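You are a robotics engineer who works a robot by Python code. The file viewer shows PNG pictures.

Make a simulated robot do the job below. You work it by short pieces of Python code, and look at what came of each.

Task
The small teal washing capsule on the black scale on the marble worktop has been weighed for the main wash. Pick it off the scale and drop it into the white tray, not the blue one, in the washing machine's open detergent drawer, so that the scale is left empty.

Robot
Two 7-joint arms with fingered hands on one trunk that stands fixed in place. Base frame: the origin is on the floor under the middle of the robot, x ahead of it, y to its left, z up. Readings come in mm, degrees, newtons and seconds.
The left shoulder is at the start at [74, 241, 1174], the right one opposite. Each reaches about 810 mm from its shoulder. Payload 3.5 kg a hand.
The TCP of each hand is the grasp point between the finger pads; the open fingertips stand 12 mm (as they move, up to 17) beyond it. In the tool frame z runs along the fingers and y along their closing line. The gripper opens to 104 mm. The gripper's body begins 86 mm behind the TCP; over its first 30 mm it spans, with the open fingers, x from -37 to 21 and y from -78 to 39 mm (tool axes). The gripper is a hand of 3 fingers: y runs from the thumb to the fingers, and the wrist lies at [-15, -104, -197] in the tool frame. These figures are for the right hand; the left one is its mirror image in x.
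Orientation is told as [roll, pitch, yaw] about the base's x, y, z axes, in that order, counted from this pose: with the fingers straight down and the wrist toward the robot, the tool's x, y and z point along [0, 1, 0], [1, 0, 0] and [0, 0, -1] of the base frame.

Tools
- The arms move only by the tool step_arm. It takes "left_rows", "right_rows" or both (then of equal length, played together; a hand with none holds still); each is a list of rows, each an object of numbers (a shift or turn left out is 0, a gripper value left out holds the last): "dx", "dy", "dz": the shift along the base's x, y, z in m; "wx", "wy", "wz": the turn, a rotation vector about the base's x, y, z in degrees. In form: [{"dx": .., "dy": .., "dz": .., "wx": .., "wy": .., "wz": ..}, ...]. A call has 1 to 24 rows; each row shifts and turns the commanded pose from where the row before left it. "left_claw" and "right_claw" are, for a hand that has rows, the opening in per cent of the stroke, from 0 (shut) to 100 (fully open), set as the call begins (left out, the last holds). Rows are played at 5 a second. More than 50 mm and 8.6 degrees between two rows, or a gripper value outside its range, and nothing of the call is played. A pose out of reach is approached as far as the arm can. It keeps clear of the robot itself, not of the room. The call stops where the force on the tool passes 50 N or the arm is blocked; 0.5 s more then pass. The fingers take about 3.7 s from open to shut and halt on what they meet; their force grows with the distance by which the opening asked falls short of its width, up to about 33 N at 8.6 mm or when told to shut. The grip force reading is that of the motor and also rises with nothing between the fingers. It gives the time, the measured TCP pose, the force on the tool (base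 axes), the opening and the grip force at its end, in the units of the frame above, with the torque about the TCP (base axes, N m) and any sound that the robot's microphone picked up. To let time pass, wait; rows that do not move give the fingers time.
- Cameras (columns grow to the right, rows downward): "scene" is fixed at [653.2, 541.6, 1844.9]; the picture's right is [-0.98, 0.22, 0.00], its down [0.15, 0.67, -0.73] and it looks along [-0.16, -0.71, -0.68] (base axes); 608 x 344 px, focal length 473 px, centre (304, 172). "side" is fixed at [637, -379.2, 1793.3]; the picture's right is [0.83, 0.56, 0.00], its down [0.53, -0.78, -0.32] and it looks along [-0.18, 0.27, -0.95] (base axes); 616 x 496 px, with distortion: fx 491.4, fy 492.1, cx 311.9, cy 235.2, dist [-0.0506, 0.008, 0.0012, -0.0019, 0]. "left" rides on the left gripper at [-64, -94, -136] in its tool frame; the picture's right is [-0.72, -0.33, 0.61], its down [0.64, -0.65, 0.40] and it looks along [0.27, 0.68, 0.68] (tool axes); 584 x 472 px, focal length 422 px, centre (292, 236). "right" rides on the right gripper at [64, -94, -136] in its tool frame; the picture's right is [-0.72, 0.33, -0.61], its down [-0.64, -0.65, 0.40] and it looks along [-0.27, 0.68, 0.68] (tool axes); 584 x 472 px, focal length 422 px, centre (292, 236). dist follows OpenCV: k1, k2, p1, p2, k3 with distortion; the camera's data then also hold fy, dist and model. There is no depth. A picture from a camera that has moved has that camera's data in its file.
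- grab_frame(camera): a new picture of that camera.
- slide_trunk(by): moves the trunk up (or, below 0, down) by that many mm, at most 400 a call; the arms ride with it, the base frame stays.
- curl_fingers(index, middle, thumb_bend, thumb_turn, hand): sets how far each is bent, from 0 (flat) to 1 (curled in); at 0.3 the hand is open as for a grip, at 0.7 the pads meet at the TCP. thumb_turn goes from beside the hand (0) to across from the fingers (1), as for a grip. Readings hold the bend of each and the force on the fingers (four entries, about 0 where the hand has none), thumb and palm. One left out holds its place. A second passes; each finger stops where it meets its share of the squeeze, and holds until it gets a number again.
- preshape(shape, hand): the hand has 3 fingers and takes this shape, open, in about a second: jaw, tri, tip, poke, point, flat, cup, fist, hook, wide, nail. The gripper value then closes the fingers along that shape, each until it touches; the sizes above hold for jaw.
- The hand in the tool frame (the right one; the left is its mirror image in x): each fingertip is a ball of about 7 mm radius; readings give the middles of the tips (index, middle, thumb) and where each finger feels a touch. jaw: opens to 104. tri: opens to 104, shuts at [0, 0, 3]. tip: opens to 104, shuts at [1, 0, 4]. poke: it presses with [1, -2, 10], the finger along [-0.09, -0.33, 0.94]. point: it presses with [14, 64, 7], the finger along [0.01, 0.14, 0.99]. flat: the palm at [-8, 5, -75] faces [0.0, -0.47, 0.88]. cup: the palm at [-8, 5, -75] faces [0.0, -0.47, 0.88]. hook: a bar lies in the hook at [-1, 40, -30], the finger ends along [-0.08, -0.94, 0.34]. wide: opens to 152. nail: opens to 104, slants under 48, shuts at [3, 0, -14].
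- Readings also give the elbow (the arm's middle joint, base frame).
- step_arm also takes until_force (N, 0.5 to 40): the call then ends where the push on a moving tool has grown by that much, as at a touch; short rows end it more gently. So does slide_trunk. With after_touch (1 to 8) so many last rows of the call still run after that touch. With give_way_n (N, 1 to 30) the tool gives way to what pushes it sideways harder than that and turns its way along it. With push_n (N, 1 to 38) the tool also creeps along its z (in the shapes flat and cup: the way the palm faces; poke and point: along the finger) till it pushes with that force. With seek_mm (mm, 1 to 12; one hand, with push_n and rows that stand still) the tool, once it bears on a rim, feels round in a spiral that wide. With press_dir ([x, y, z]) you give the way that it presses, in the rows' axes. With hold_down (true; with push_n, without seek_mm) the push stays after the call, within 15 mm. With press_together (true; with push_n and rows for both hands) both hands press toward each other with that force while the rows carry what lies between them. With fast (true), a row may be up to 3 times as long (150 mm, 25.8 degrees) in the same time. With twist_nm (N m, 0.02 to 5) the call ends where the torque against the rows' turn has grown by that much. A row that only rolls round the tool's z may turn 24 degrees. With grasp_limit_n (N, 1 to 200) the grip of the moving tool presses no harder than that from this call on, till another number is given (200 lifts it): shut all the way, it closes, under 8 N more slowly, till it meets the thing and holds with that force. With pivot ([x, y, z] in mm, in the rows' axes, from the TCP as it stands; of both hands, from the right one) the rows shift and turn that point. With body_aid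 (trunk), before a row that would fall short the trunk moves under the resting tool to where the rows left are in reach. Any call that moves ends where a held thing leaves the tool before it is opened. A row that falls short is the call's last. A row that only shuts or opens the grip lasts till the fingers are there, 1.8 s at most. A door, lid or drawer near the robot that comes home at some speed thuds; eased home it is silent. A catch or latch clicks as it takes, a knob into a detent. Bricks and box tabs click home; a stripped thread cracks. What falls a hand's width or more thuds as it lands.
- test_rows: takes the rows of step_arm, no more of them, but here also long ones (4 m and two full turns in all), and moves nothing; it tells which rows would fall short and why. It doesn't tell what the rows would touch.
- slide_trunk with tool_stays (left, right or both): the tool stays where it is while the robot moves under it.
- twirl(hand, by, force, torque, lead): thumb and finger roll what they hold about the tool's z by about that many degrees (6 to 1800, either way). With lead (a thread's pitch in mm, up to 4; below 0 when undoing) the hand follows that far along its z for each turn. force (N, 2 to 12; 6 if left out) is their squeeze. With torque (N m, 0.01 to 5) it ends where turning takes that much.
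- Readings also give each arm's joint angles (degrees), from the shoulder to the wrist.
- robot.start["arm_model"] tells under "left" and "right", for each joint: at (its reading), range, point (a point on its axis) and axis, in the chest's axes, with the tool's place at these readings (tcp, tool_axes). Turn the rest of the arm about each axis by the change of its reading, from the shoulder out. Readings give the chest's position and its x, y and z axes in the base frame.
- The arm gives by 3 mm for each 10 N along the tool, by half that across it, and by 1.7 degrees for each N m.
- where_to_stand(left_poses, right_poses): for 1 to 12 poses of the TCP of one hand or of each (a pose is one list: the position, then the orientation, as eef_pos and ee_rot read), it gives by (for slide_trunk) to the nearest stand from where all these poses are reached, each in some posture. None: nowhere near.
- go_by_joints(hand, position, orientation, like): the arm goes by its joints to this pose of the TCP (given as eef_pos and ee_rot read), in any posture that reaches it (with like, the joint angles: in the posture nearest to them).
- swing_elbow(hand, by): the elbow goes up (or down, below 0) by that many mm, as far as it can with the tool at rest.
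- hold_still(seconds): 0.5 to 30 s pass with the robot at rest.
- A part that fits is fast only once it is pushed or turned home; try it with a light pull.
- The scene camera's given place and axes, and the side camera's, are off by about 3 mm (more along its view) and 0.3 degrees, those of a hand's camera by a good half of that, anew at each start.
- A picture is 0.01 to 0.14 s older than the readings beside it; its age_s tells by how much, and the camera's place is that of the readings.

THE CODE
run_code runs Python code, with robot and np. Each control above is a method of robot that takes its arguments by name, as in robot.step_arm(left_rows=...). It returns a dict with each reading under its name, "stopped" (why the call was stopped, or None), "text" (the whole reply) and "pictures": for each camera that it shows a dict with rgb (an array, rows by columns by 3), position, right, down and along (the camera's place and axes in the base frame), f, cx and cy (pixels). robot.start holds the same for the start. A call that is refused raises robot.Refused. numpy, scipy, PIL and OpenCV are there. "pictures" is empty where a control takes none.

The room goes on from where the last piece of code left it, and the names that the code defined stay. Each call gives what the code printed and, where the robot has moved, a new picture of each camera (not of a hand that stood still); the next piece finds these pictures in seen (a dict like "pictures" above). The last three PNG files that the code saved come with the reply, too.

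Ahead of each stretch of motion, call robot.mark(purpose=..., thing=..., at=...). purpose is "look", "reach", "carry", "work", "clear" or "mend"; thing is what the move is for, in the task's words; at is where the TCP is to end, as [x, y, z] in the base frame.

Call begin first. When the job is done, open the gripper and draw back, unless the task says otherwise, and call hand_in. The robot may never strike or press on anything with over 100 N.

Request:
begin()

```text
The code runs in /workdir/runs/start0.
t: 0.0
left_eef_pos: [521.5, -38.8, 1277.5]
left_ee_rot: [0.0, 0.0, 0.1]
left_ft_force: [-0.5, 0.5, -0.1]
left_ft_torque: [0.0, -0.02, -0.02]
left_gripper_width: 103.6
left_finger_force: 0.0
left_shape: jaw
left_bend: [0.3, 0.3, 0.3, 0.97]
left_finger forces: [0.0, 0.0, 0.1, 0.0, 0.0, 0.0]
left_fingertips: [[-5.9, 57.8, 2.3], [11.2, 58.7, 4.5], [0.2, -59.7, 1.5]]
left_joint angles: [132.0, -1.3, -75.9, 61.8, -100.1, 100.6, -118.3]
left_elbow: [321.7, 206.6, 1345.3]
right_eef_pos: [349.2, -446.0, 1095.3]
right_ee_rot: [0.0, 0.0, -0.1]
right_ft_force: [0.1, 0.1, -0.3]
right_ft_torque: [0.01, -0.03, 0.0]
right_gripper_width: 103.7
right_finger_force: 0.1
right_shape: jaw
right_bend: [0.3, 0.3, 0.3, 0.97]
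right_finger forces: [0.1, 0.0, 0.1, 0.0, 0.0, 0.1]
right_fingertips: [[5.8, 58.3, 3.4], [-11.0, 58.9, 4.6], [0.1, -59.0, 1.9]]
right_joint angles: [-4.9, 68.9, 58.4, 128.7, 83.1, -102.8, 20.6]
right_elbow: [70.7, -528.8, 1084.6]
trunk travel left (down, up): [-271.0, 483.0]
chest position: [55.4, -0.8, 1177.2]
chest axes: [[0.9884, -0.0004, -0.1516], [0.0004, 1.0, 0.0], [0.1516, -0.0001, 0.9884]]
at 0 s; pictures: scene, right, left, side
```

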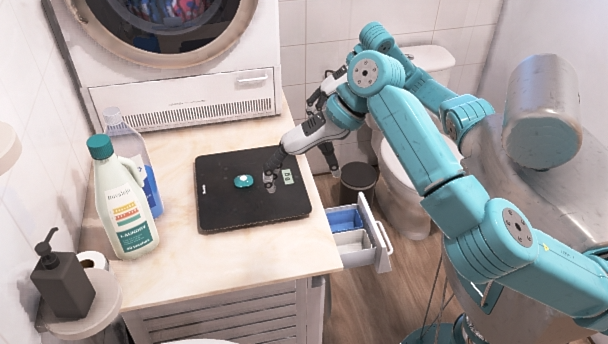

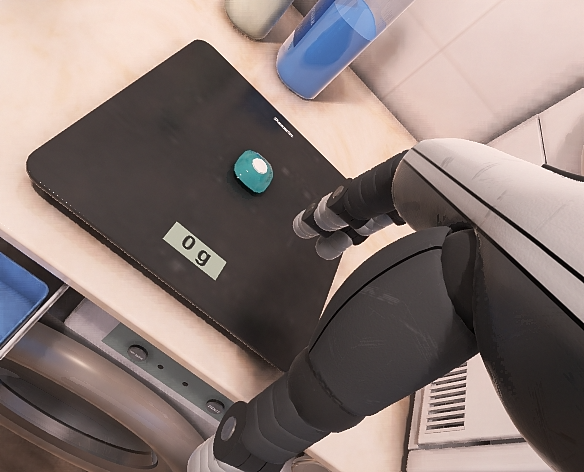

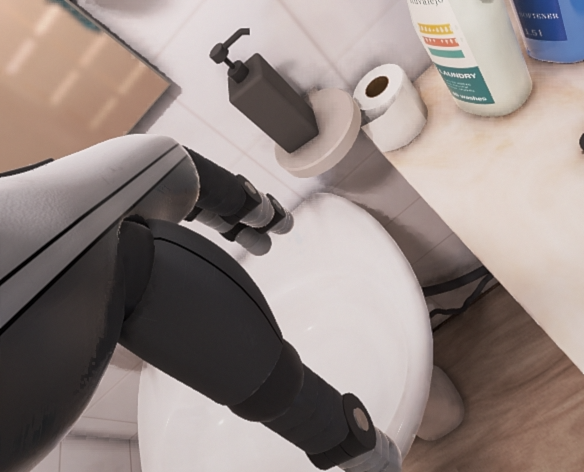

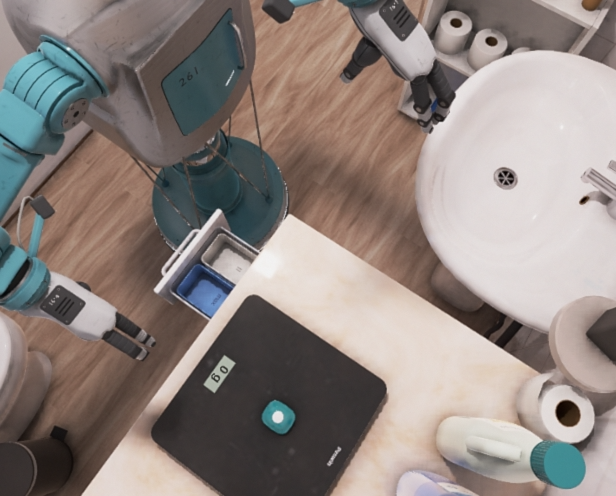

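```python
from PIL import Image
import cv2, json
P=robot.start['pictures']
for k,v in P.items():
    print(k,{a:(b if a!='rgb' else b.shape) for a,b in v.items()})
print(robot.start.keys())
print(robot.start['arm_model'])
def crop(p,box,s,name):
    im=Image.fromarray(np.asarray(p['rgb']).astype(np.uint8)).crop(box)
    im=im.resize((im.width*s,im.height*s),Image.BICUBIC); im.save(name)
crop(P['side'],(140,190,320,340),6,'a.png')
crop(P['scene'],(300,170,420,290),8,'b.png')
crop(P['side'],(240,380,320,460),10,'c.png')
```

```text
scene {'position': array([ 653.2,  541.6, 1844.9]), 'right': array([-0.9761,  0.2172,  0.    ]), 'down': array([ 0.1481,  0.6659, -0.7312]), 'along': array([-0.1588, -0.7138, -0.6821]), 'f': 472.6, 'cx': 304.0, 'cy': 172.0, 'age_s': 0.093, 'rgb': (344, 608, 3)}
right {'position': array([ 255.4, -382.5, 1232.1]), 'right': array([ 0.3268, -0.7183,  0.6141]), 'down': array([-0.6525, -0.6415, -0.4032]), 'along': array([ 0.6837, -0.269 , -0.6785]), 'f': 422.5, 'cx': 292.0, 'cy': 236.0, 'age_s': 0.044, 'rgb': (472, 584, 3)}
left {'position': array([ 428. , -101.8, 1413.3]), 'right': array([-0.3271, -0.7191, -0.6131]), 'down': array([-0.6527,  0.6412, -0.4037]), 'along': array([ 0.6834,  0.268 , -0.679 ]), 'f': 422.5, 'cx': 292.0, 'cy': 236.0, 'age_s': 0.044, 'rgb': (472, 584, 3)}
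side {'position': array([ 637. , -379.2, 1793.3]), 'right': array([0.8288, 0.5595, 0.    ]), 'down': array([ 0.5293, -0.7841, -0.3239]), 'along': array([-0.1813,  0.2685, -0.9461]), 'f': 491.4, 'cx': 311.9, 'cy': 235.2, 'fy': 492.1, 'dist': array([-0.0506,  0.008 ,  0.0012, -0.0019,  0.    ]), 'model': 'radial', 'age_s': 0.105, 'rgb': (496, 616, 3)}
dict_keys(['stopped', 'text', 't', 'left_eef_pos', 'left_ee_rot', 'left_ft_force', 'left_ft_torque', 'left_gripper_width', 'left_finger_force', 'left_shape', 'left_bend', 'left_finger forces', 'left_fingertips', 'left_joint angles', 'left_elbow', 'right_eef_pos', 'right_ee_rot', 'right_ft_force', 'right_ft_torque', 'right_gripper_width', 'right_finger_force', 'right_shape', 'right_bend', 'right_finger forces', 'right_fingertips', 'right_joint angles', 'right_elbow', 'trunk travel left (down, up)', 'chest position', 'chest axes', 'pictures', 'arm_model'])
{'left': {'at': [131.96, -1.33, -75.93, 61.78, -100.14, 100.59, -118.31], 'range': [[-66.0, 170.0], [-23.0, 147.0], [-147.0, 147.0], [2.0, 144.0], [-164.0, 164.0], [-115.0, 115.0], [-172.0, 172.0]], 'point': [[20.0, 173.5, 0.0], [20.0, 240.5, 0.0], [87.3, 238.4, 60.5], [239.1, 205.6, 206.4], [277.6, 141.1, 262.2], [314.2, -22.7, 349.7], [353.6, -22.7, 311.3]], 'axis': [[0.0, -1.0, 0.0], [-0.6687, 0.0, 0.7436], [-0.7434, 0.0232, -0.6685], [0.6444, -0.243, -0.725], [-0.1936, 0.8654, -0.4621], [0.6148, 0.4741, 0.6303], [-0.716, 0.0003, 0.6981]], 'slides': [False, False, False, False, False, False, False], 'tcp': [447.3, -37.9, 170.6], 'tool_axes': [[0.0003, 1.0, -0.0001], [0.9884, -0.0003, 0.1516], [0.1516, -0.0001, -0.9884]]}, 'right': {'at': [-4.88, 68.9, 58.38, 128.74, 83.14, -102.76, 20.62], 'range': [[-66.0, 170.0], [-23.0, 147.0], [-147.0, 147.0], [2.0, 144.0], [-164.0, 164.0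], [-115.0, 115.0], [-172.0, 172.0]], 'point': [[20.0, -173.5, 0.0], [20.0, -240.5, 0.0], [17.2, -324.9, -32.5], [27.7, -530.7, -86.7], [80.3, -526.4, -9.4], [171.1, -461.2, 143.4], [210.5, -461.2, 104.9]], 'axis': [[0.0, -1.0, 0.0], [-0.9964, 0.0, 0.0851], [-0.0306, -0.9329, -0.3587], [-0.8068, -0.1888, 0.5598], [0.4794, 0.3447, 0.8071], [0.2465, -0.9355, 0.2531], [0.7156, -0.0004, -0.6985]], 'slides': [False, False, False, False, False, False, False], 'tcp': [304.1, -446.2, -35.9], 'tool_axes': [[-0.0005, 1.0, -0.0011], [0.9885, 0.0007, 0.1512], [0.1512, -0.001, -0.9885]]}}
at 0 s; pictures: a.png, b.png, c.png
```

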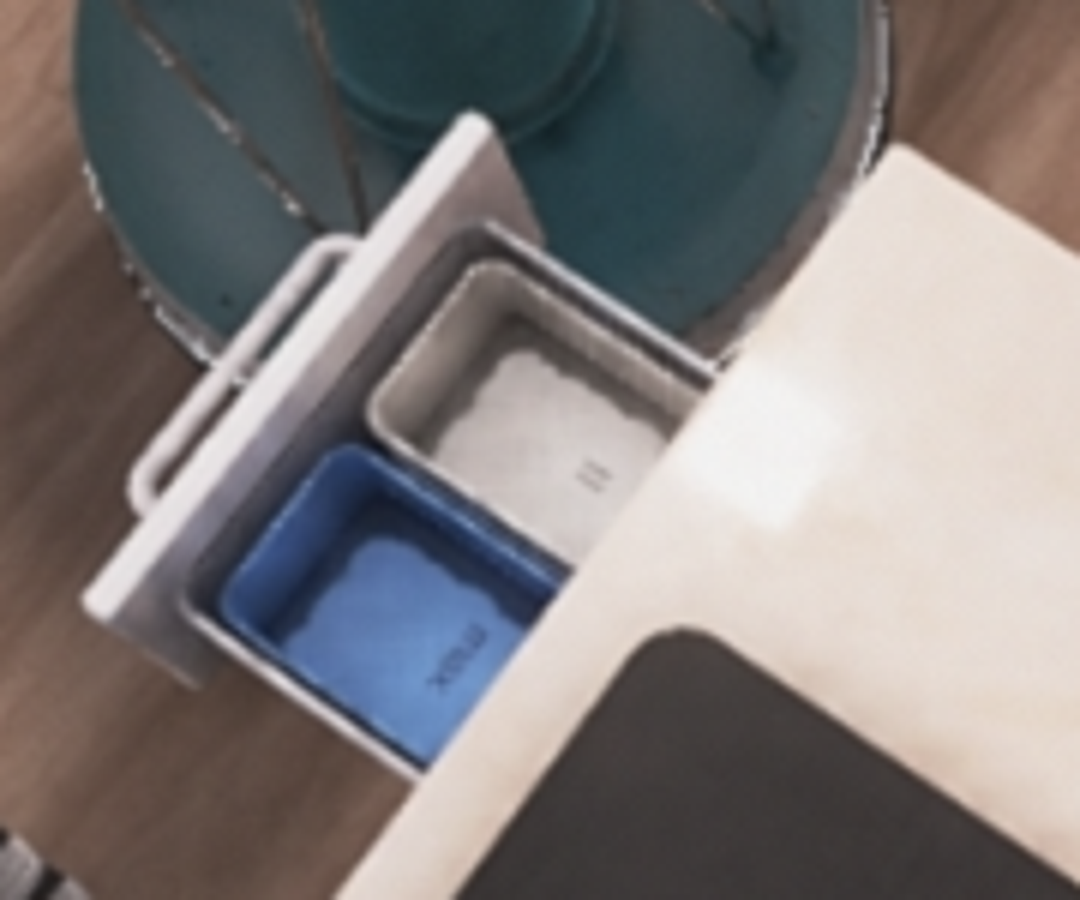

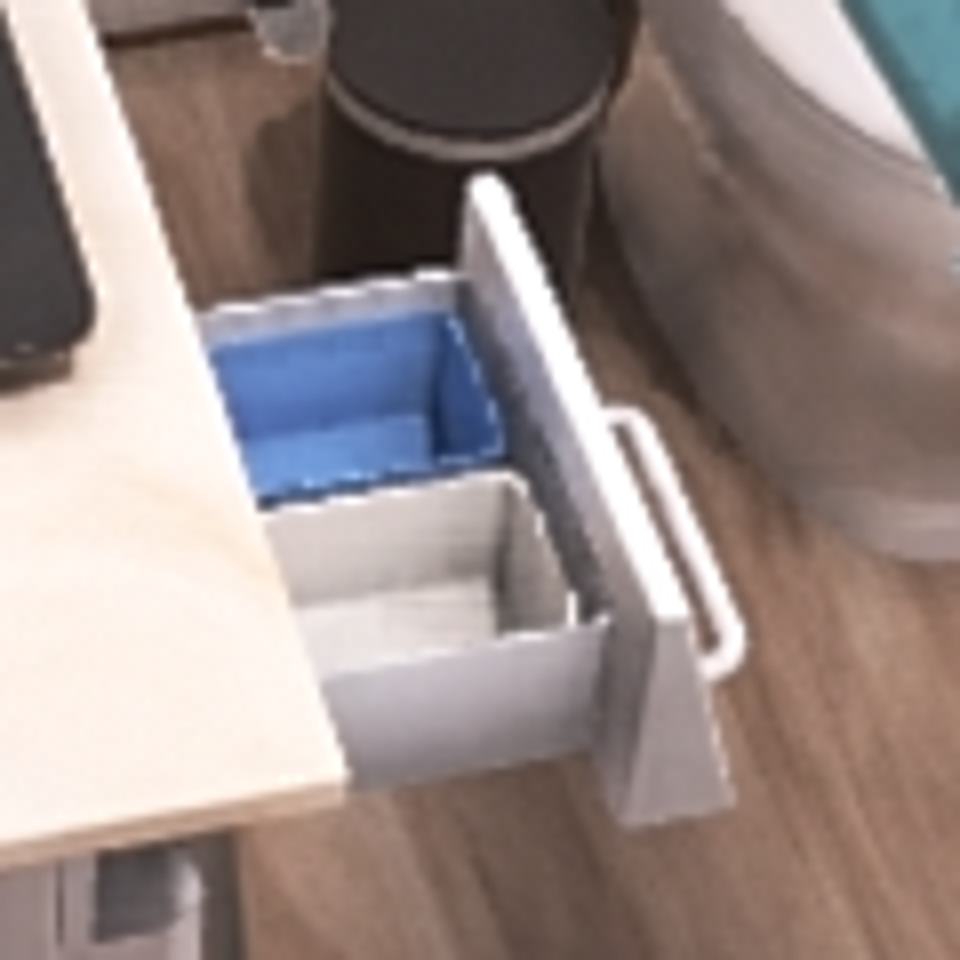

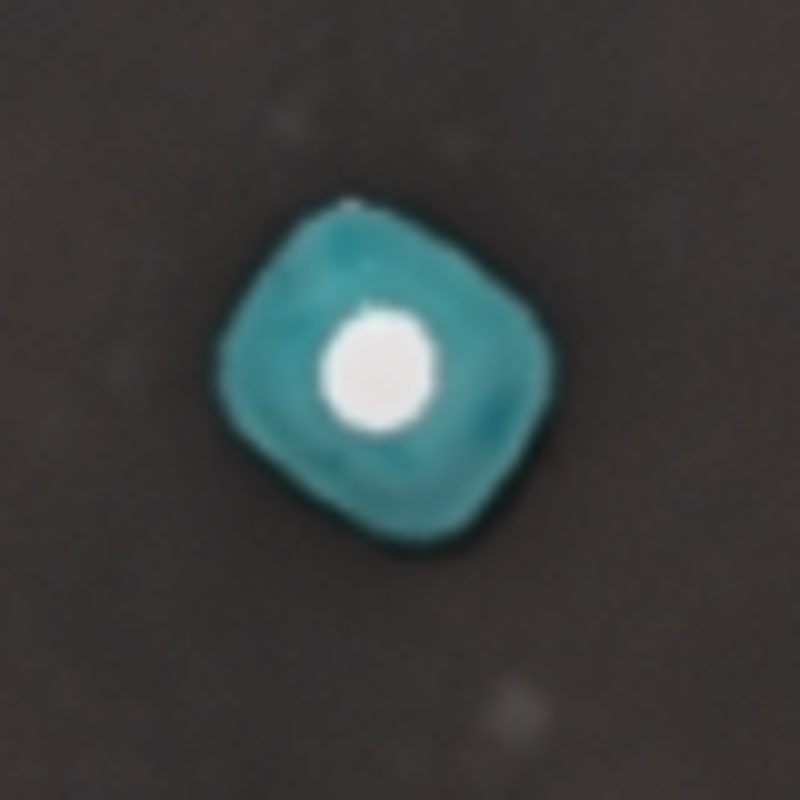

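```python
def ray(p,u,v):
    if 'dist' in p:
        K=np.array([[p['f'],0,p['cx']],[0,p['fy'],p['cy']],[0,0,1.]])
        x,y=cv2.undistortPoints(np.array([[[u,v]]],float),K,np.array(p['dist']))[0,0]
    else:
        x,y=(u-p['cx'])/p['f'],(v-p['cy'])/p['f']
    d=x*np.array(p['right'])+y*np.array(p['down'])+np.array(p['along'])
    return np.array(p['position'],float),d/np.linalg.norm(d)
def tri(obs):
    A=np.zeros((3,3));b=np.zeros(3);R=[]
    for p,u,v in obs:
        o,d=ray(p,u,v);M=np.eye(3)-np.outer(d,d);A+=M;b+=M@o;R.append((o,M))
    X=np.linalg.solve(A,b)
    return X.round(1),[round(float(np.linalg.norm(M@(X-o))),1) for o,M in R]
def atz(p,u,v,z):
    o,d=ray(p,u,v);return (o+d*(z-o[2])/d[2]).round(1)
def proj(p,X):
    X=np.atleast_2d(X)-p['position']
    c=np.stack([X@p['right'],X@p['down'],X@p['along']],1)
    if 'dist' in p:
        K=np.array([[p['f'],0,p['cx']],[0,p['fy'],p['cy']],[0,0,1.]])
        return cv2.projectPoints(c,np.zeros(3),np.zeros(3),K,np.array(p['dist']))[0][:,0]
    return np.stack([p['cx']+p['f']*c[:,0]/c[:,2],p['cy']+p['f']*c[:,1]/c[:,2]],1)
crop(P['scene'],(220,160,270,200),16,'a.png')
crop(P['right'],(220,140,290,210),12,'b.png')
crop(P['scene'],(180,130,360,290),6,'c.png')
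```

```text
at 0 s; pictures: a.png, b.png, c.png
```

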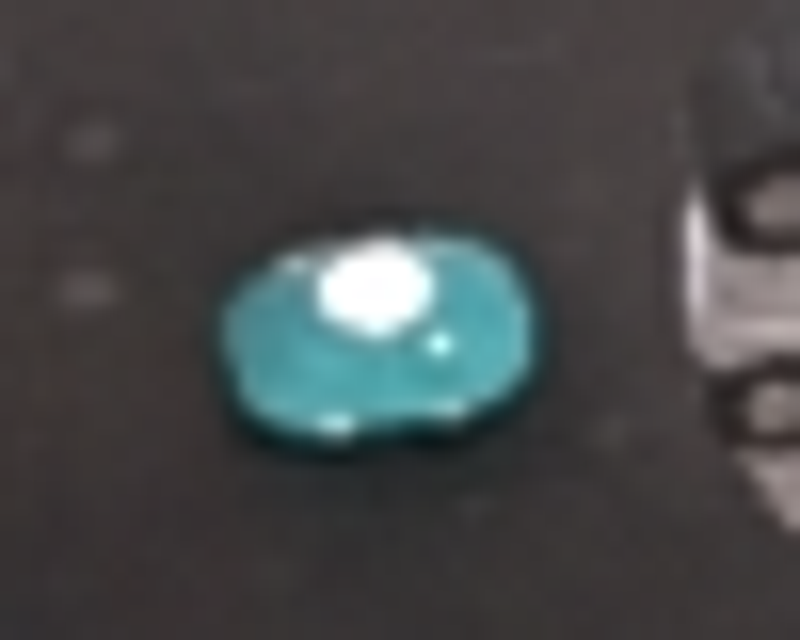

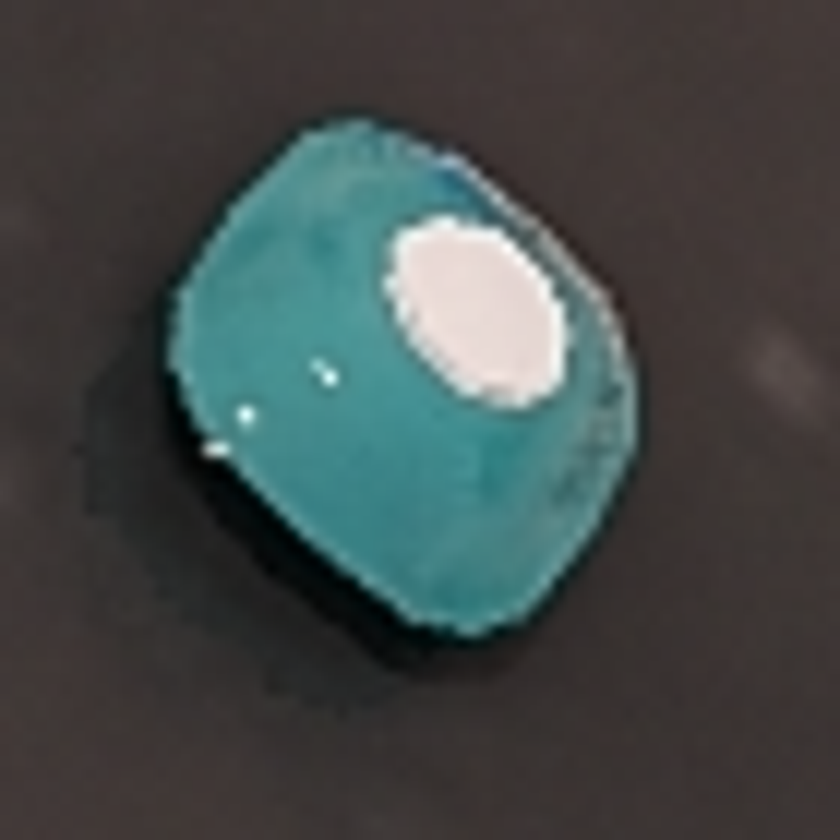

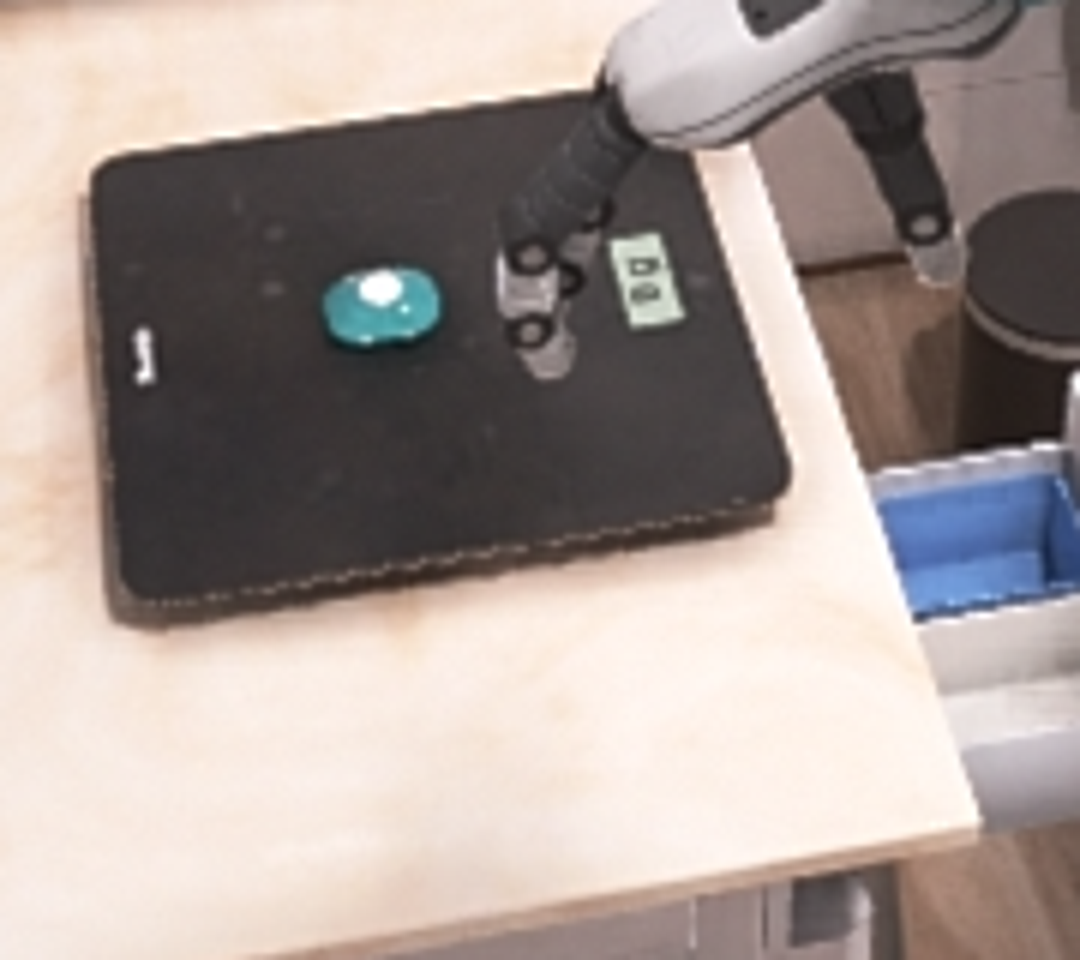

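```python
S,C,Rr=P['side'],P['scene'],P['right']
print('dot',tri([(S,240+37.9,380+37.0),(C,220+376/16,160+289/16),(Rr,220+477/12,140+312/12)]))
print('dot S,R',tri([(S,240+37.9,380+37.0),(Rr,220+477/12,140+312/12)]))
def s(u,v):return (S,140+u/6,190+v/6)
def c(u,v):return (C,300+u/8,170+v/8)
print('counter corner',tri([s(897,140),c(347,772)]))
print('front top left',tri([s(478,115),c(672,618)]))
print('front top right',tri([s(95,612),c(485,178)]))
print('drawer wall L',tri([s(487,225),c(600,625)]))
print('drawer wall R',tri([s(183,600),c(455,272)]))
print('white fr R',tri([s(362,415),c(520,472)]))
print('blue fr R',tri([s(215,605),c(455,310)]))
print('blue fr L',tri([s(345,440),c(508,455)]))
crop(Rr,(150,210,240,290),10,'a.png')
crop(S,(195,345,245,400),16,'b.png')
crop(C,(272,160,302,195),24,'c.png')
```

```text
dot (array([ 607. , -430.3,  929.3]), [4.3, 4.0, 1.8])
dot S,R (array([ 602.9, -430.1,  933.7]), [1.3, 1.3])
counter corner (array([ 405.5, -109.4,  887.5]), [4.2, 4.2])
front top left (array([ 272.6, -171.4,  850. ]), [5.9, 5.9])
front top right (array([ 272.8, -379.7,  849.4]), [4.2, 4.2])
drawer wall L (array([ 287.1, -195.7,  818.9]), [4.7, 4.7])
drawer wall R (array([ 286.7, -359.9,  823.6]), [6.0, 6.0])
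white fr R (array([ 289.7, -273.8,  809. ]), [4.3, 4.3])
blue fr R (array([ 288.9, -354.8,  807.6]), [4.1, 4.1])
blue fr L (array([ 290.2, -284. ,  807. ]), [4.8, 4.8])
at 0 s; pictures: a.png, b.png, c.png
```

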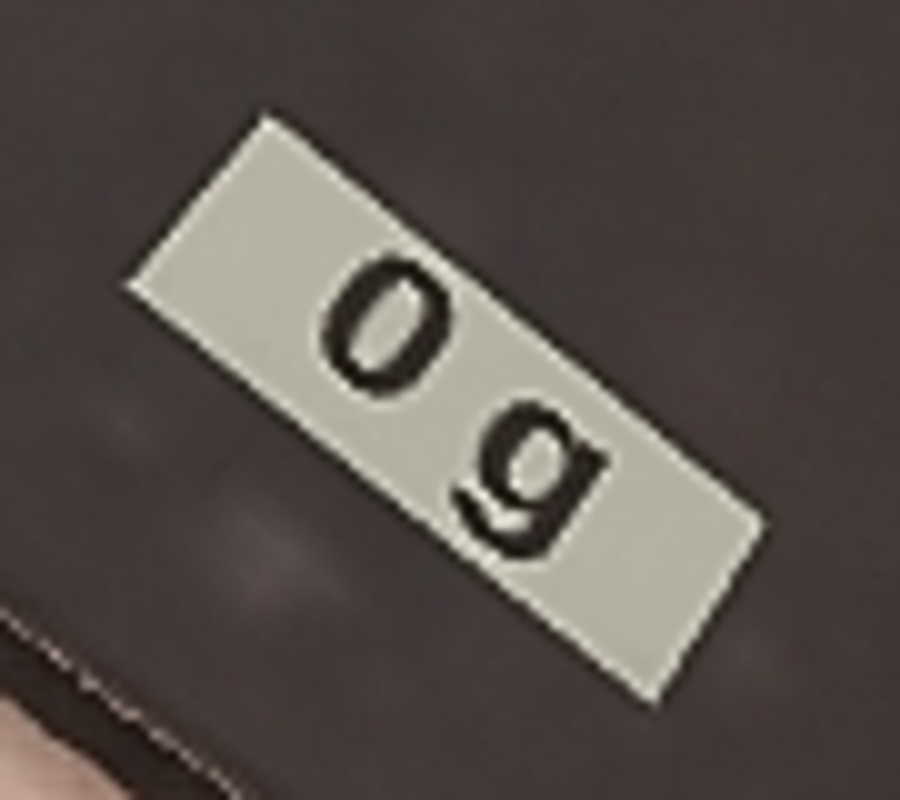

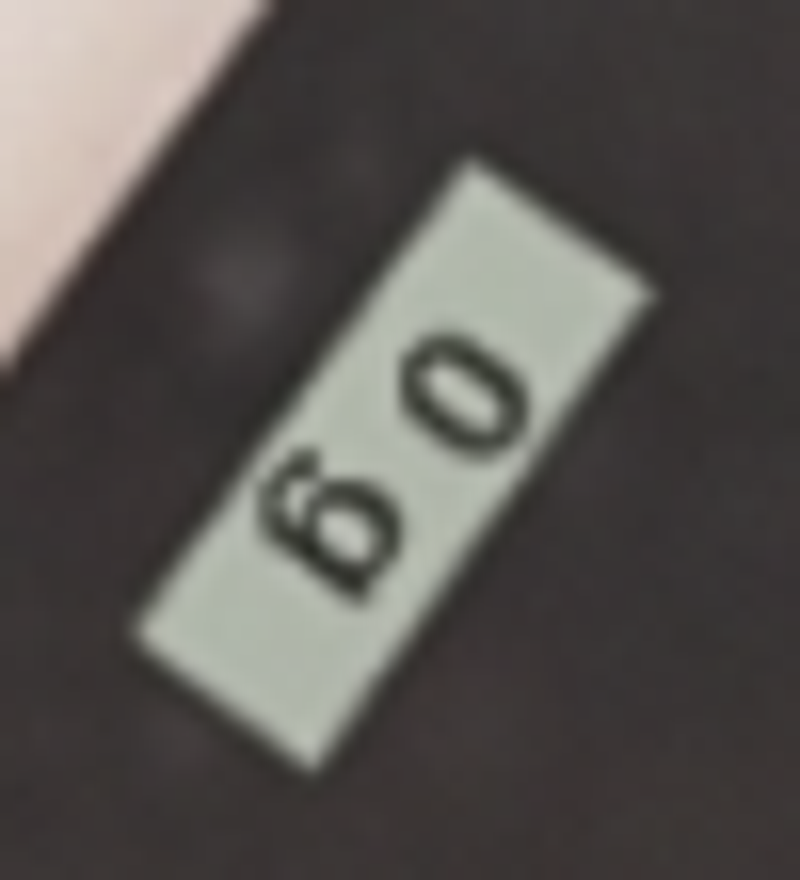

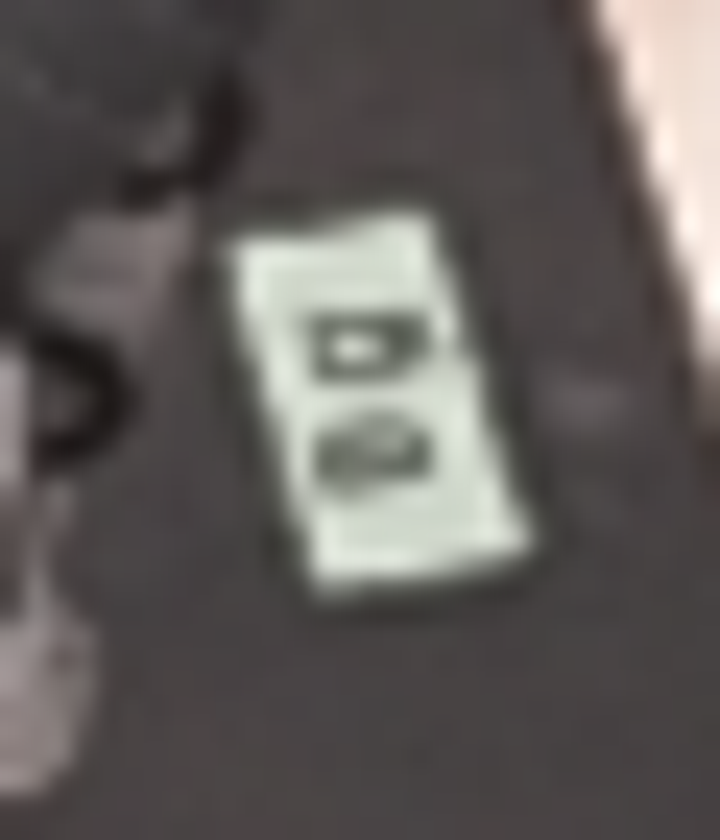

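```python
dr=[(150+u/10,210+v/10) for u,v in [(266,112),(123,287),(656,710),(769,520)]]
ds=[(195+u/16,345+v/16) for u,v in [(660,292),(470,155),(128,635),(315,777)]]
dc=[(272+u/24,160+v/24) for u,v in [(315,600),(540,550),(428,208),(222,243)]]
for a,b,c_ in zip(dr,ds,dc):
    print(tri([(Rr,*a),(S,*b),(C,*c_)]),tri([(Rr,*a),(S,*b)]))
def teal(p,box=None):
    hsv=cv2.cvtColor(np.asarray(p['rgb']).astype(np.uint8),cv2.COLOR_RGB2HSV)
    m=((hsv[...,0]>75)&(hsv[...,0]<105)&(hsv[...,1]>60)&(hsv[...,2]>70)).astype(np.uint8)
    if box:
        k=np.zeros_like(m);k[box[1]:box[3],box[0]:box[2]]=1;m*=k
    cs,_=cv2.findContours(m,cv2.RETR_EXTERNAL,cv2.CHAIN_APPROX_NONE)
    return max(cs,key=cv2.contourArea)[:,0]+0.5
for p,box in [(S,(240,380,320,460)),(Rr,(220,140,290,210))]:
  for z in (915,920,925):
    pts=np.array([atz(p,u,v,z)[:2] for u,v in teal(p,box)],np.float32)
    print(z,cv2.minAreaRect(pts))
for nm,uv,z in [('wFL',(482,250),812),('wFR',(358,415),812),('wBL',(700,398),812),('wBR',(572,570),812),('edge',(897,140),890),('edge2',(335,897),890)]:
    print(nm,atz(*s(*uv),z))
# orthographic views
def ortho(p,z,x0,x1,y0,y1,k=3):
    xs=np.arange(x1,x0,-1/k);ys=np.arange(y1,y0,-1/k)
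    X,Y=np.meshgrid(xs,ys,indexing='ij')
    uv=proj(p,np.stack([X.ravel(),Y.ravel(),np.full(X.size,z,float)],1)).reshape(*X.shape,2).astype(np.float32)-0.5
    im=cv2.remap(np.asarray(p['rgb']).astype(np.uint8),uv[...,0],uv[...,1],cv2.INTER_CUBIC)
    for x in range(int(np.ceil(x0/50)*50),x1,50):
        cv2.line(im,(0,int((x1-x)*k)),(im.shape[1],int((x1-x)*k)),(255,0,0),1);cv2.putText(im,str(x),(2,int((x1-x)*k)-2),0,.5,(255,0,0))
    for y in range(int(np.ceil(y0/50)*50),y1,50):
        cv2.line(im,(int((y1-y)*k),0),(int((y1-y)*k),im.shape[0]),(255,0,0),1);cv2.putText(im,str(y),(int((y1-y)*k)+2,14),0,.5,(255,0,0))
    return im
Image.fromarray(ortho(S,812,200,480,-430,-100)).save('a.png')
Image.fromarray(ortho(S,912,350,1000,-650,-50,1.5)).save('b.png')
```

```text
(array([ 494.7, -399.9,  908. ]), [2.3, 4.8, 4.1]) (array([ 491.1, -400. ,  914.5]), [1.7, 1.7])
(array([ 468.4, -399.8,  910.6]), [2.3, 4.1, 3.4]) (array([ 465.5, -399.9,  916.7]), [1.6, 1.6])
(array([ 468.9, -460.8,  910.8]), [1.8, 4.4, 4.1]) (array([ 465.6, -460.1,  917. ]), [0.9, 0.9])
(array([ 494.4, -460.9,  909.8]), [1.5, 4.3, 4.1]) (array([ 490.9, -460.3,  915.4]), [0.7, 0.7])
915 ((603.1602172851562, -429.3070068359375), (45.422393798828125, 53.45631790161133), 87.83895874023438)
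920 ((603.3482055664062, -429.0479736328125), (45.097984313964844, 53.05893325805664), 87.29936218261719)
925 ((603.5477294921875, -428.7475280761719), (44.89674377441406, 52.8591423034668), 87.27368927001953)
915 ((611.9400024414062, -433.1268310546875), (44.72282791137695, 51.16933822631836), 85.72404479980469)
920 ((606.3211059570312, -432.3551025390625), (43.99507141113281, 50.45001220703125), 85.91438293457031)
925 ((600.6696166992188, -431.5389709472656), (43.29090118408203, 49.52592849731445), 85.71080780029297)
wFL [ 283.8 -202.6  812. ]
wFR [ 285.  -274.8  812. ]
wBL [ 379.7 -203.4  812. ]
wBR [ 379.5 -277.1  812. ]
edge [ 401.8 -109.8  890. ]
edge2 [ 401.1 -406.5  890. ]
at 0 s; pictures: a.png, b.png
```

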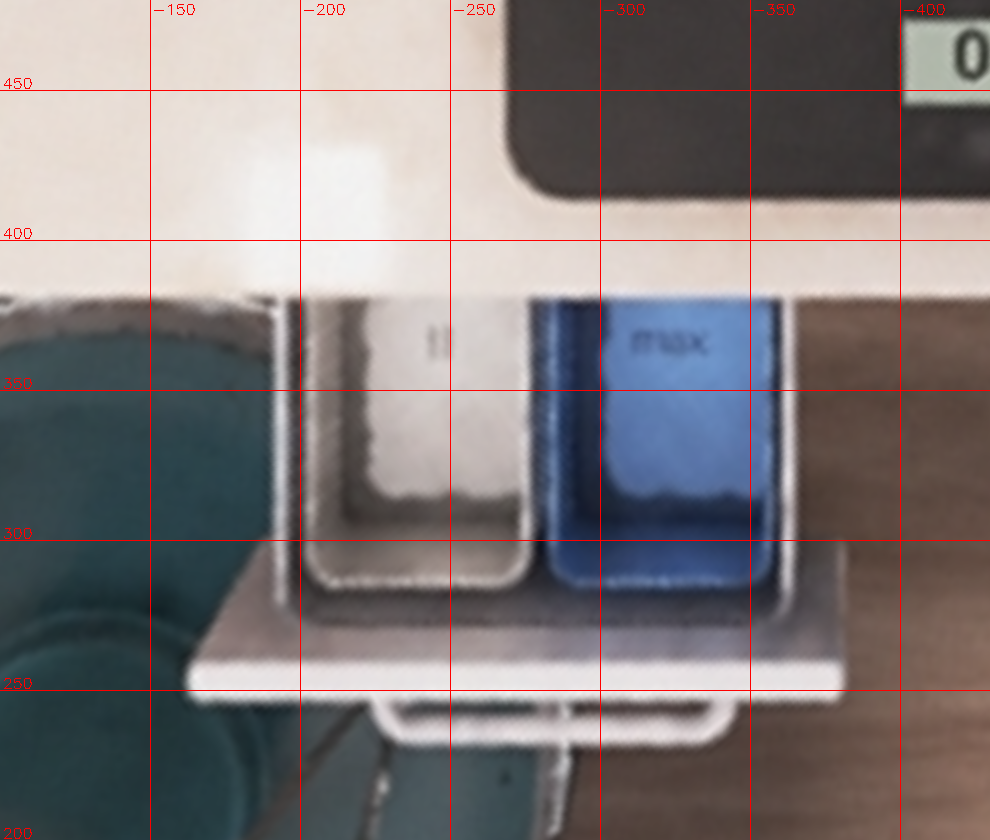

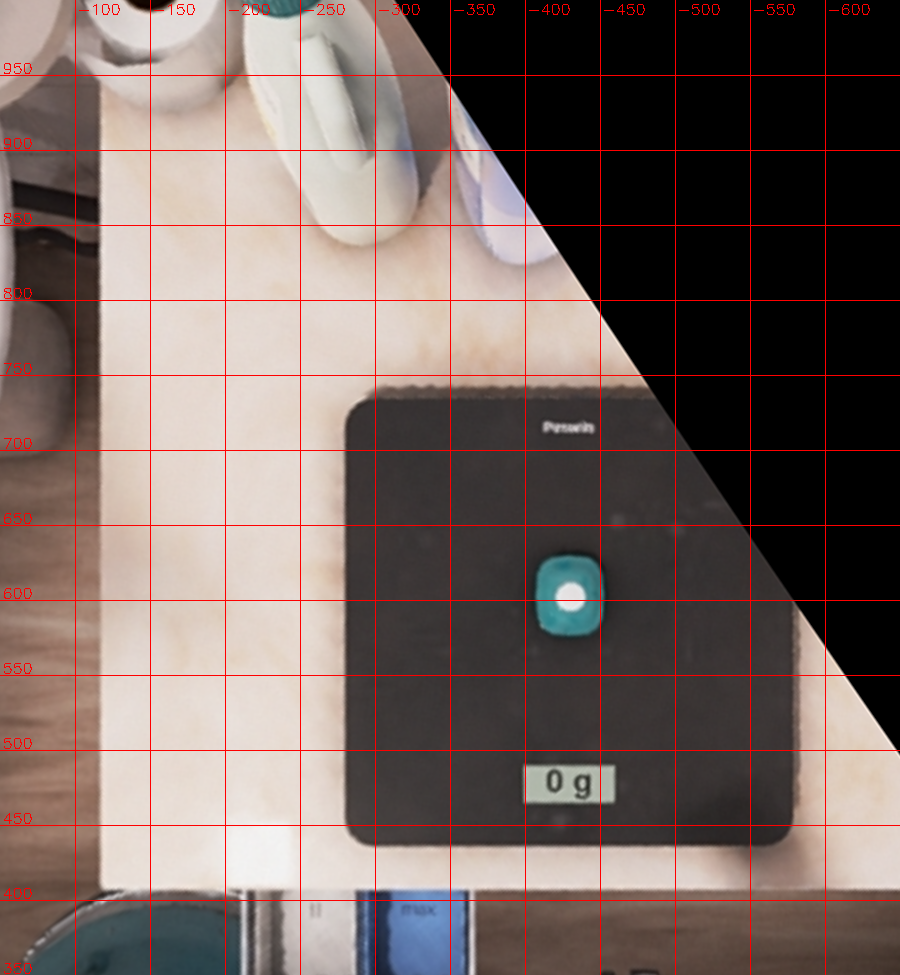

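```python
from scipy.spatial.transform import Rotation as Rot
p0=np.array(robot.start['right_eef_pos'])
def mk(d,w=(0,0,0)): return dict(dx=d[0]/1000,dy=d[1]/1000,dz=d[2]/1000,wx=w[0],wy=w[1],wz=w[2])
for y1,y2 in [(0,0),(0,20),(0,45),(88,90)]:
    W=[p0,np.array([605,-430,985]),np.array([605,-430,928]),np.array([605,-430,980]),np.array([340,-239,960]),np.array([340,-239,830]),np.array([340,-239,795])]
    ws=[(0,0,y1),(0,0,0),(0,0,0),(0,0,y2-y1),(0,0,0),(0,0,0)]
    r=robot.test_rows(right_rows=[mk(W[i+1]-W[i],ws[i]) for i in range(6)])
    print(y1,y2,r['text'])
print(r.keys())
# tray floor and dryer
print('white floor FR corner',tri([s(405,462),c(497,572)]))
print('blue floor FR corner',tri([s(268,645),c(437,412)]))
print('dryer foot',atz(C,140,133,890),atz(C,280,117,890))
```

```text
0 0 right hand would fall short: row 4, 5, 6 (row 4: joint 4 at its end (1 is at the shoulder); short by 81.0 mm and 0.0 degrees; another posture of the arm reaches the last pose; with body_aid the robot looks for a place from which the rows are in reach)
right fingertips at the last pose, as now bent (base frame): [[399.0, -233.0, 792.0], [400.0, -250.0, 791.0], [282.0, -239.0, 793.0]]
0 20 right hand would fall short: row 4, 5, 6 (row 4: joint 4 at its end (1 is at the shoulder); short by 63.0 mm and 4.0 degrees; another posture of the arm reaches the last pose; with body_aid the robot looks for a place from which the rows are in reach)
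right fingertips at the last pose, as now bent (base frame): [[393.0, -214.0, 792.0], [400.0, -229.0, 791.0], [285.0, -259.0, 793.0]]
0 45 right hand would fall short: row 4, 5 (row 4: joint 4 at its end (1 is at the shoulder); short by 22.0 mm and 3.0 degrees; another posture of the arm reaches the last pose; with body_aid the robot looks for a place from which the rows are in reach)
right fingertips at the last pose, as now bent (base frame): [[377.0, -194.0, 792.0], [390.0, -205.0, 791.0], [299.0, -281.0, 793.0]]
88 90 right hand would fall short: row 1, 2, 3 (row 1: joint 1, 5 at its end (1 is at the shoulder); short by 34.0 mm and 10.0 degrees; another posture of the arm reaches the last pose; with body_aid the robot looks for a place from which the rows are in reach)
right fingertips at the last pose, as now bent (base frame): [[335.0, -181.0, 792.0], [352.0, -180.0, 791.0], [341.0, -298.0, 793.0]]
dict_keys(['stopped', 'text', 'right hand would fall short', 'right fingertips at the last pose, as now bent (base frame)', 'pictures'])
white floor FR corner (array([ 293.9, -273.1,  754.3]), [4.1, 4.1])
blue floor FR corner (array([ 292.7, -354. ,  751.3]), [3.1, 3.1])
dryer foot [ 910.8 -754.8  890. ] [ 450.9 -741.7  890. ]
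at 0 s; pictures: scene, side
```

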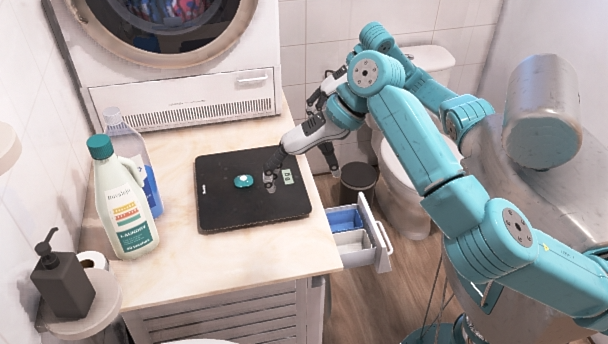

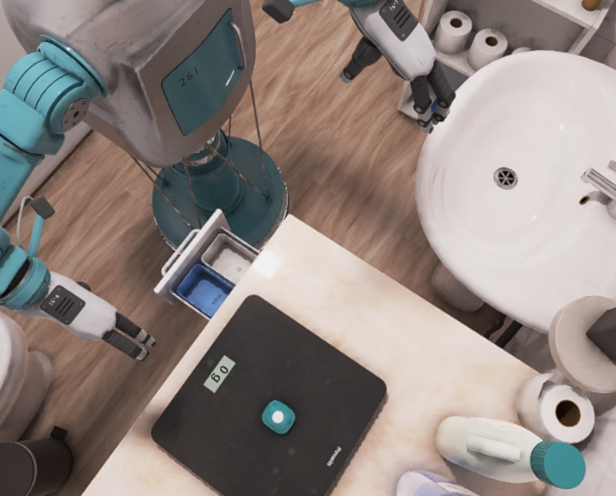

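```python
for y1,y2 in [(-3,55),(-3,65),(-3,75),(-3,87)]:
    W=[p0,np.array([605,-430,985]),np.array([605,-430,928]),np.array([605,-430,970]),np.array([420,-290,955]),np.array([342,-239,925]),np.array([342,-239,835]),np.array([342,-239,930]),np.array([342,-320,1000])]
    ws=[(0,0,y1),(0,0,0),(0,0,0),(0,0,(y2-y1)*.7),(0,0,(y2-y1)*.3),(0,0,0),(0,0,0),(0,0,0)]
    r=robot.test_rows(right_rows=[mk(W[i+1]-W[i],ws[i]) for i in range(8)])
    print(y1,y2,r['text'])
```

```text
-3 55 every row is in reach
right fingertips at the last pose, as now bent (base frame): [[371.0, -269.0, 997.0], [385.0, -278.0, 996.0], [309.0, -369.0, 998.0]]
-3 65 every row is in reach
right fingertips at the last pose, as now bent (base frame): [[362.0, -265.0, 997.0], [377.0, -271.0, 996.0], [318.0, -374.0, 998.0]]
-3 75 every row is in reach
right fingertips at the last pose, as now bent (base frame): [[352.0, -263.0, 997.0], [368.0, -266.0, 996.0], [327.0, -377.0, 998.0]]
-3 87 every row is in reach
right fingertips at the last pose, as now bent (base frame): [[340.0, -262.0, 997.0], [357.0, -262.0, 996.0], [340.0, -379.0, 998.0]]
at 0 s; pictures: scene, side
```

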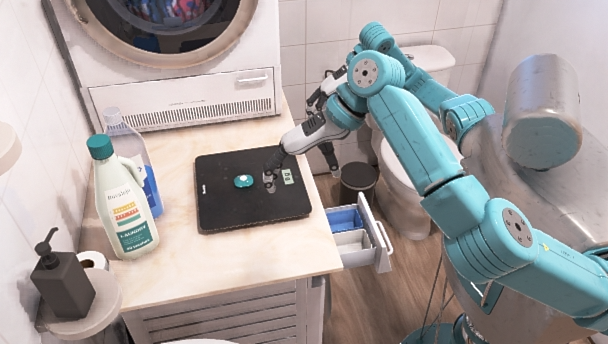

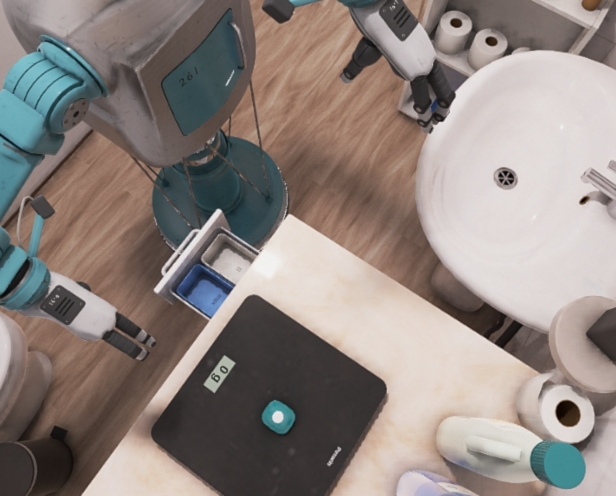

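```python
from math import comb
def bez(pts,n,ease=True):
    pts=np.array(pts,float);k=len(pts)-1
    t=np.linspace(0,1,400)
    B=sum(comb(k,i)*np.outer(t**i*(1-t)**(k-i),pts[i]) for i in range(k+1))
    L=np.r_[0,np.cumsum(np.linalg.norm(np.diff(B,axis=0),axis=1))]
    w=np.minimum(1,np.minimum(np.arange(1,n+1),np.arange(n,0,-1))/3) if ease else np.ones(n)
    f=np.r_[0,np.cumsum(w)]/w.sum()
    return np.stack([np.interp(f*L[-1],L,B[:,j]) for j in range(3)],1),f
def rows_of(Q,yaws): return [mk(Q[i+1]-Q[i],(0,0,yaws[i+1]-yaws[i])) for i in range(len(Q)-1)]
def show(r):
    print('stopped',r['stopped'])
    for k in r:
        if k.startswith('right_') or k in('t','sound','chest position'): print(k,r[k])
tgt=[605,-429,972]
Q,f=bez([p0,[580,-430,1045],tgt],10)
robot.mark(purpose='reach',thing='teal washing capsule',at=tgt)
r=robot.step_arm(right_rows=rows_of(Q,-3*f),right_claw=70)
show(r)
```

```text
stopped None
t 2.5
right_eef_pos [606.5, -429.7, 972.7]
right_ee_rot [0.0, 0.1, -3.0]
right_ft_force [0.1, 1.0, -0.3]
right_ft_torque [0.01, 0.0, -0.01]
right_gripper_width 73.4
right_finger_force 0.0
right_shape jaw
right_bend [0.42, 0.42, 0.41, 0.99]
right_finger forces [0.0, 0.0, 0.0, 0.1, 0.1, 0.0]
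right_fingertips [[6.0, 42.9, 3.7], [-10.9, 43.9, 4.6], [0.3, -43.5, 3.3]]
right_joint angles [-46.7, 124.2, 36.0, 83.8, 94.0, -35.1, 29.7]
right_elbow [237.8, -478.6, 1256.9]
chest position [55.4, -0.8, 1177.0]
at 3 s; pictures: scene, right, side
```

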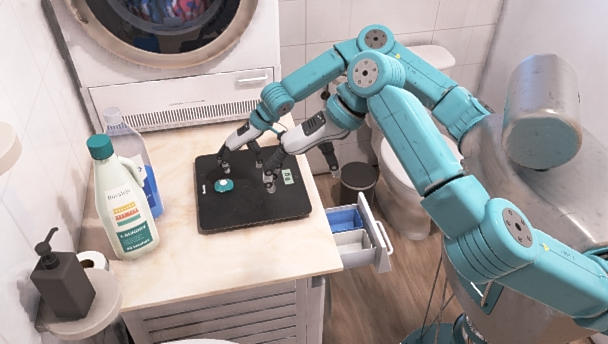

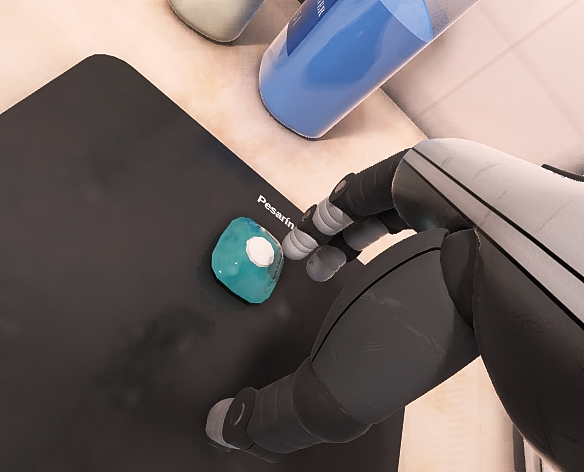

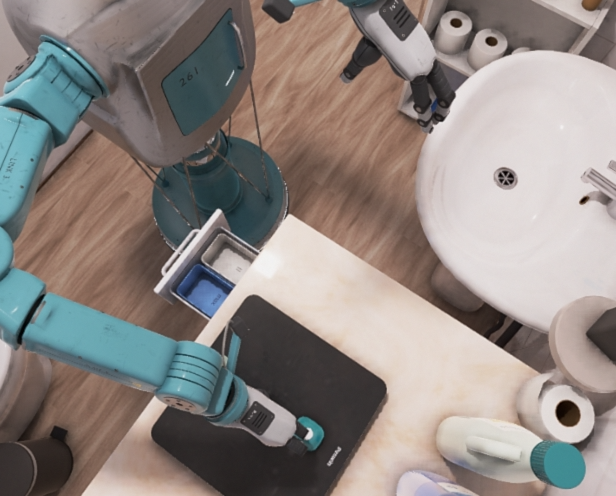

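```python
print(r['text'])
P1=dict(seen)
def dot(p,box):
    ct=teal(p,box)
    hull=cv2.convexHull((ct-0.5).astype(np.int32));k=np.zeros(p['rgb'].shape[:2],np.uint8);cv2.fillConvexPoly(k,hull,1)
    m=((np.asarray(p['rgb']).min(2)>175)&(k>0)).astype(np.uint8)
    n,l,st,ce=cv2.connectedComponentsWithStats(m);i=1+np.argmax(st[1:,4]);return ce[i]+0.5
g={k:robot.grab_frame(camera=k)['pictures'][k] for k in('right','scene','side')}
for PP in (r['pictures'],P1,g):
    if 'right' in PP and 'scene' in PP:
        a=dot(PP['right'],(190,200,300,320));b=dot(PP['scene'],(205,175,245,200));print(a,b,tri([(PP['right'],*a),(PP['scene'],*b)]))
crop(g['right'],(190,180,320,320),7,'a.png')
crop(g['side'],(270,395,350,475),10,'b.png')
crop(P['right'],(260,100,310,150),16,'c.png')
```

```text
t: 2.5
left_eef_pos: [521.5, -38.7, 1277.6]
left_ee_rot: [0.0, 0.0, 0.1]
left_ft_force: [0.4, -0.4, -0.7]
left_ft_torque: [0.01, -0.02, 0.06]
left_gripper_width: 103.6
left_finger_force: 0.0
left_shape: jaw
left_bend: [0.3, 0.3, 0.3, 0.97]
left_finger forces: [0.1, 0.0, 0.0, 0.1, 0.1, 0.0]
left_fingertips: [[-5.9, 57.8, 2.3], [11.2, 58.7, 4.5], [0.2, -59.7, 1.5]]
left_joint angles: [132.0, -1.4, -75.9, 61.7, -100.1, 100.6, -118.3]
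left_elbow: [319.7, 205.8, 1345.3]
right_eef_pos: [606.5, -429.7, 972.7]
right_ee_rot: [0.0, 0.1, -3.0]
right_ft_force: [0.1, 1.0, -0.3]
right_ft_torque: [0.01, 0.0, -0.01]
right_gripper_width: 73.4
right_finger_force: 0.0
right_shape: jaw
right_bend: [0.42, 0.42, 0.41, 0.99]
right_finger forces: [0.0, 0.0, 0.0, 0.1, 0.1, 0.0]
right_fingertips: [[6.0, 42.9, 3.7], [-10.9, 43.9, 4.6], [0.3, -43.5, 3.3]]
right_joint angles: [-46.7, 124.2, 36.0, 83.8, 94.0, -35.1, 29.7]
right_elbow: [237.8, -478.6, 1256.9]
right joints allow a turn about the tool's z of: [90.0, -60.0]
trunk travel left (down, up): [-271.0, 483.0]
chest position: [55.4, -0.8, 1177.0]
chest axes: [[0.9884, 0.0, -0.1517], [0.0, 1.0, 0.0], [0.1517, 0.0, 0.9884]]
[260.00390016 251.34867395] [223.60344828 182.63793103] (array([ 667.8, -426.7,  927.3]), [1.4, 1.4])
[263.31116585 242.27996716] [221.32758621 182.9137931 ] (array([ 674. , -425.8,  928.3]), [1.3, 1.3])
at 3 s; pictures: a.png, b.png, c.png
```

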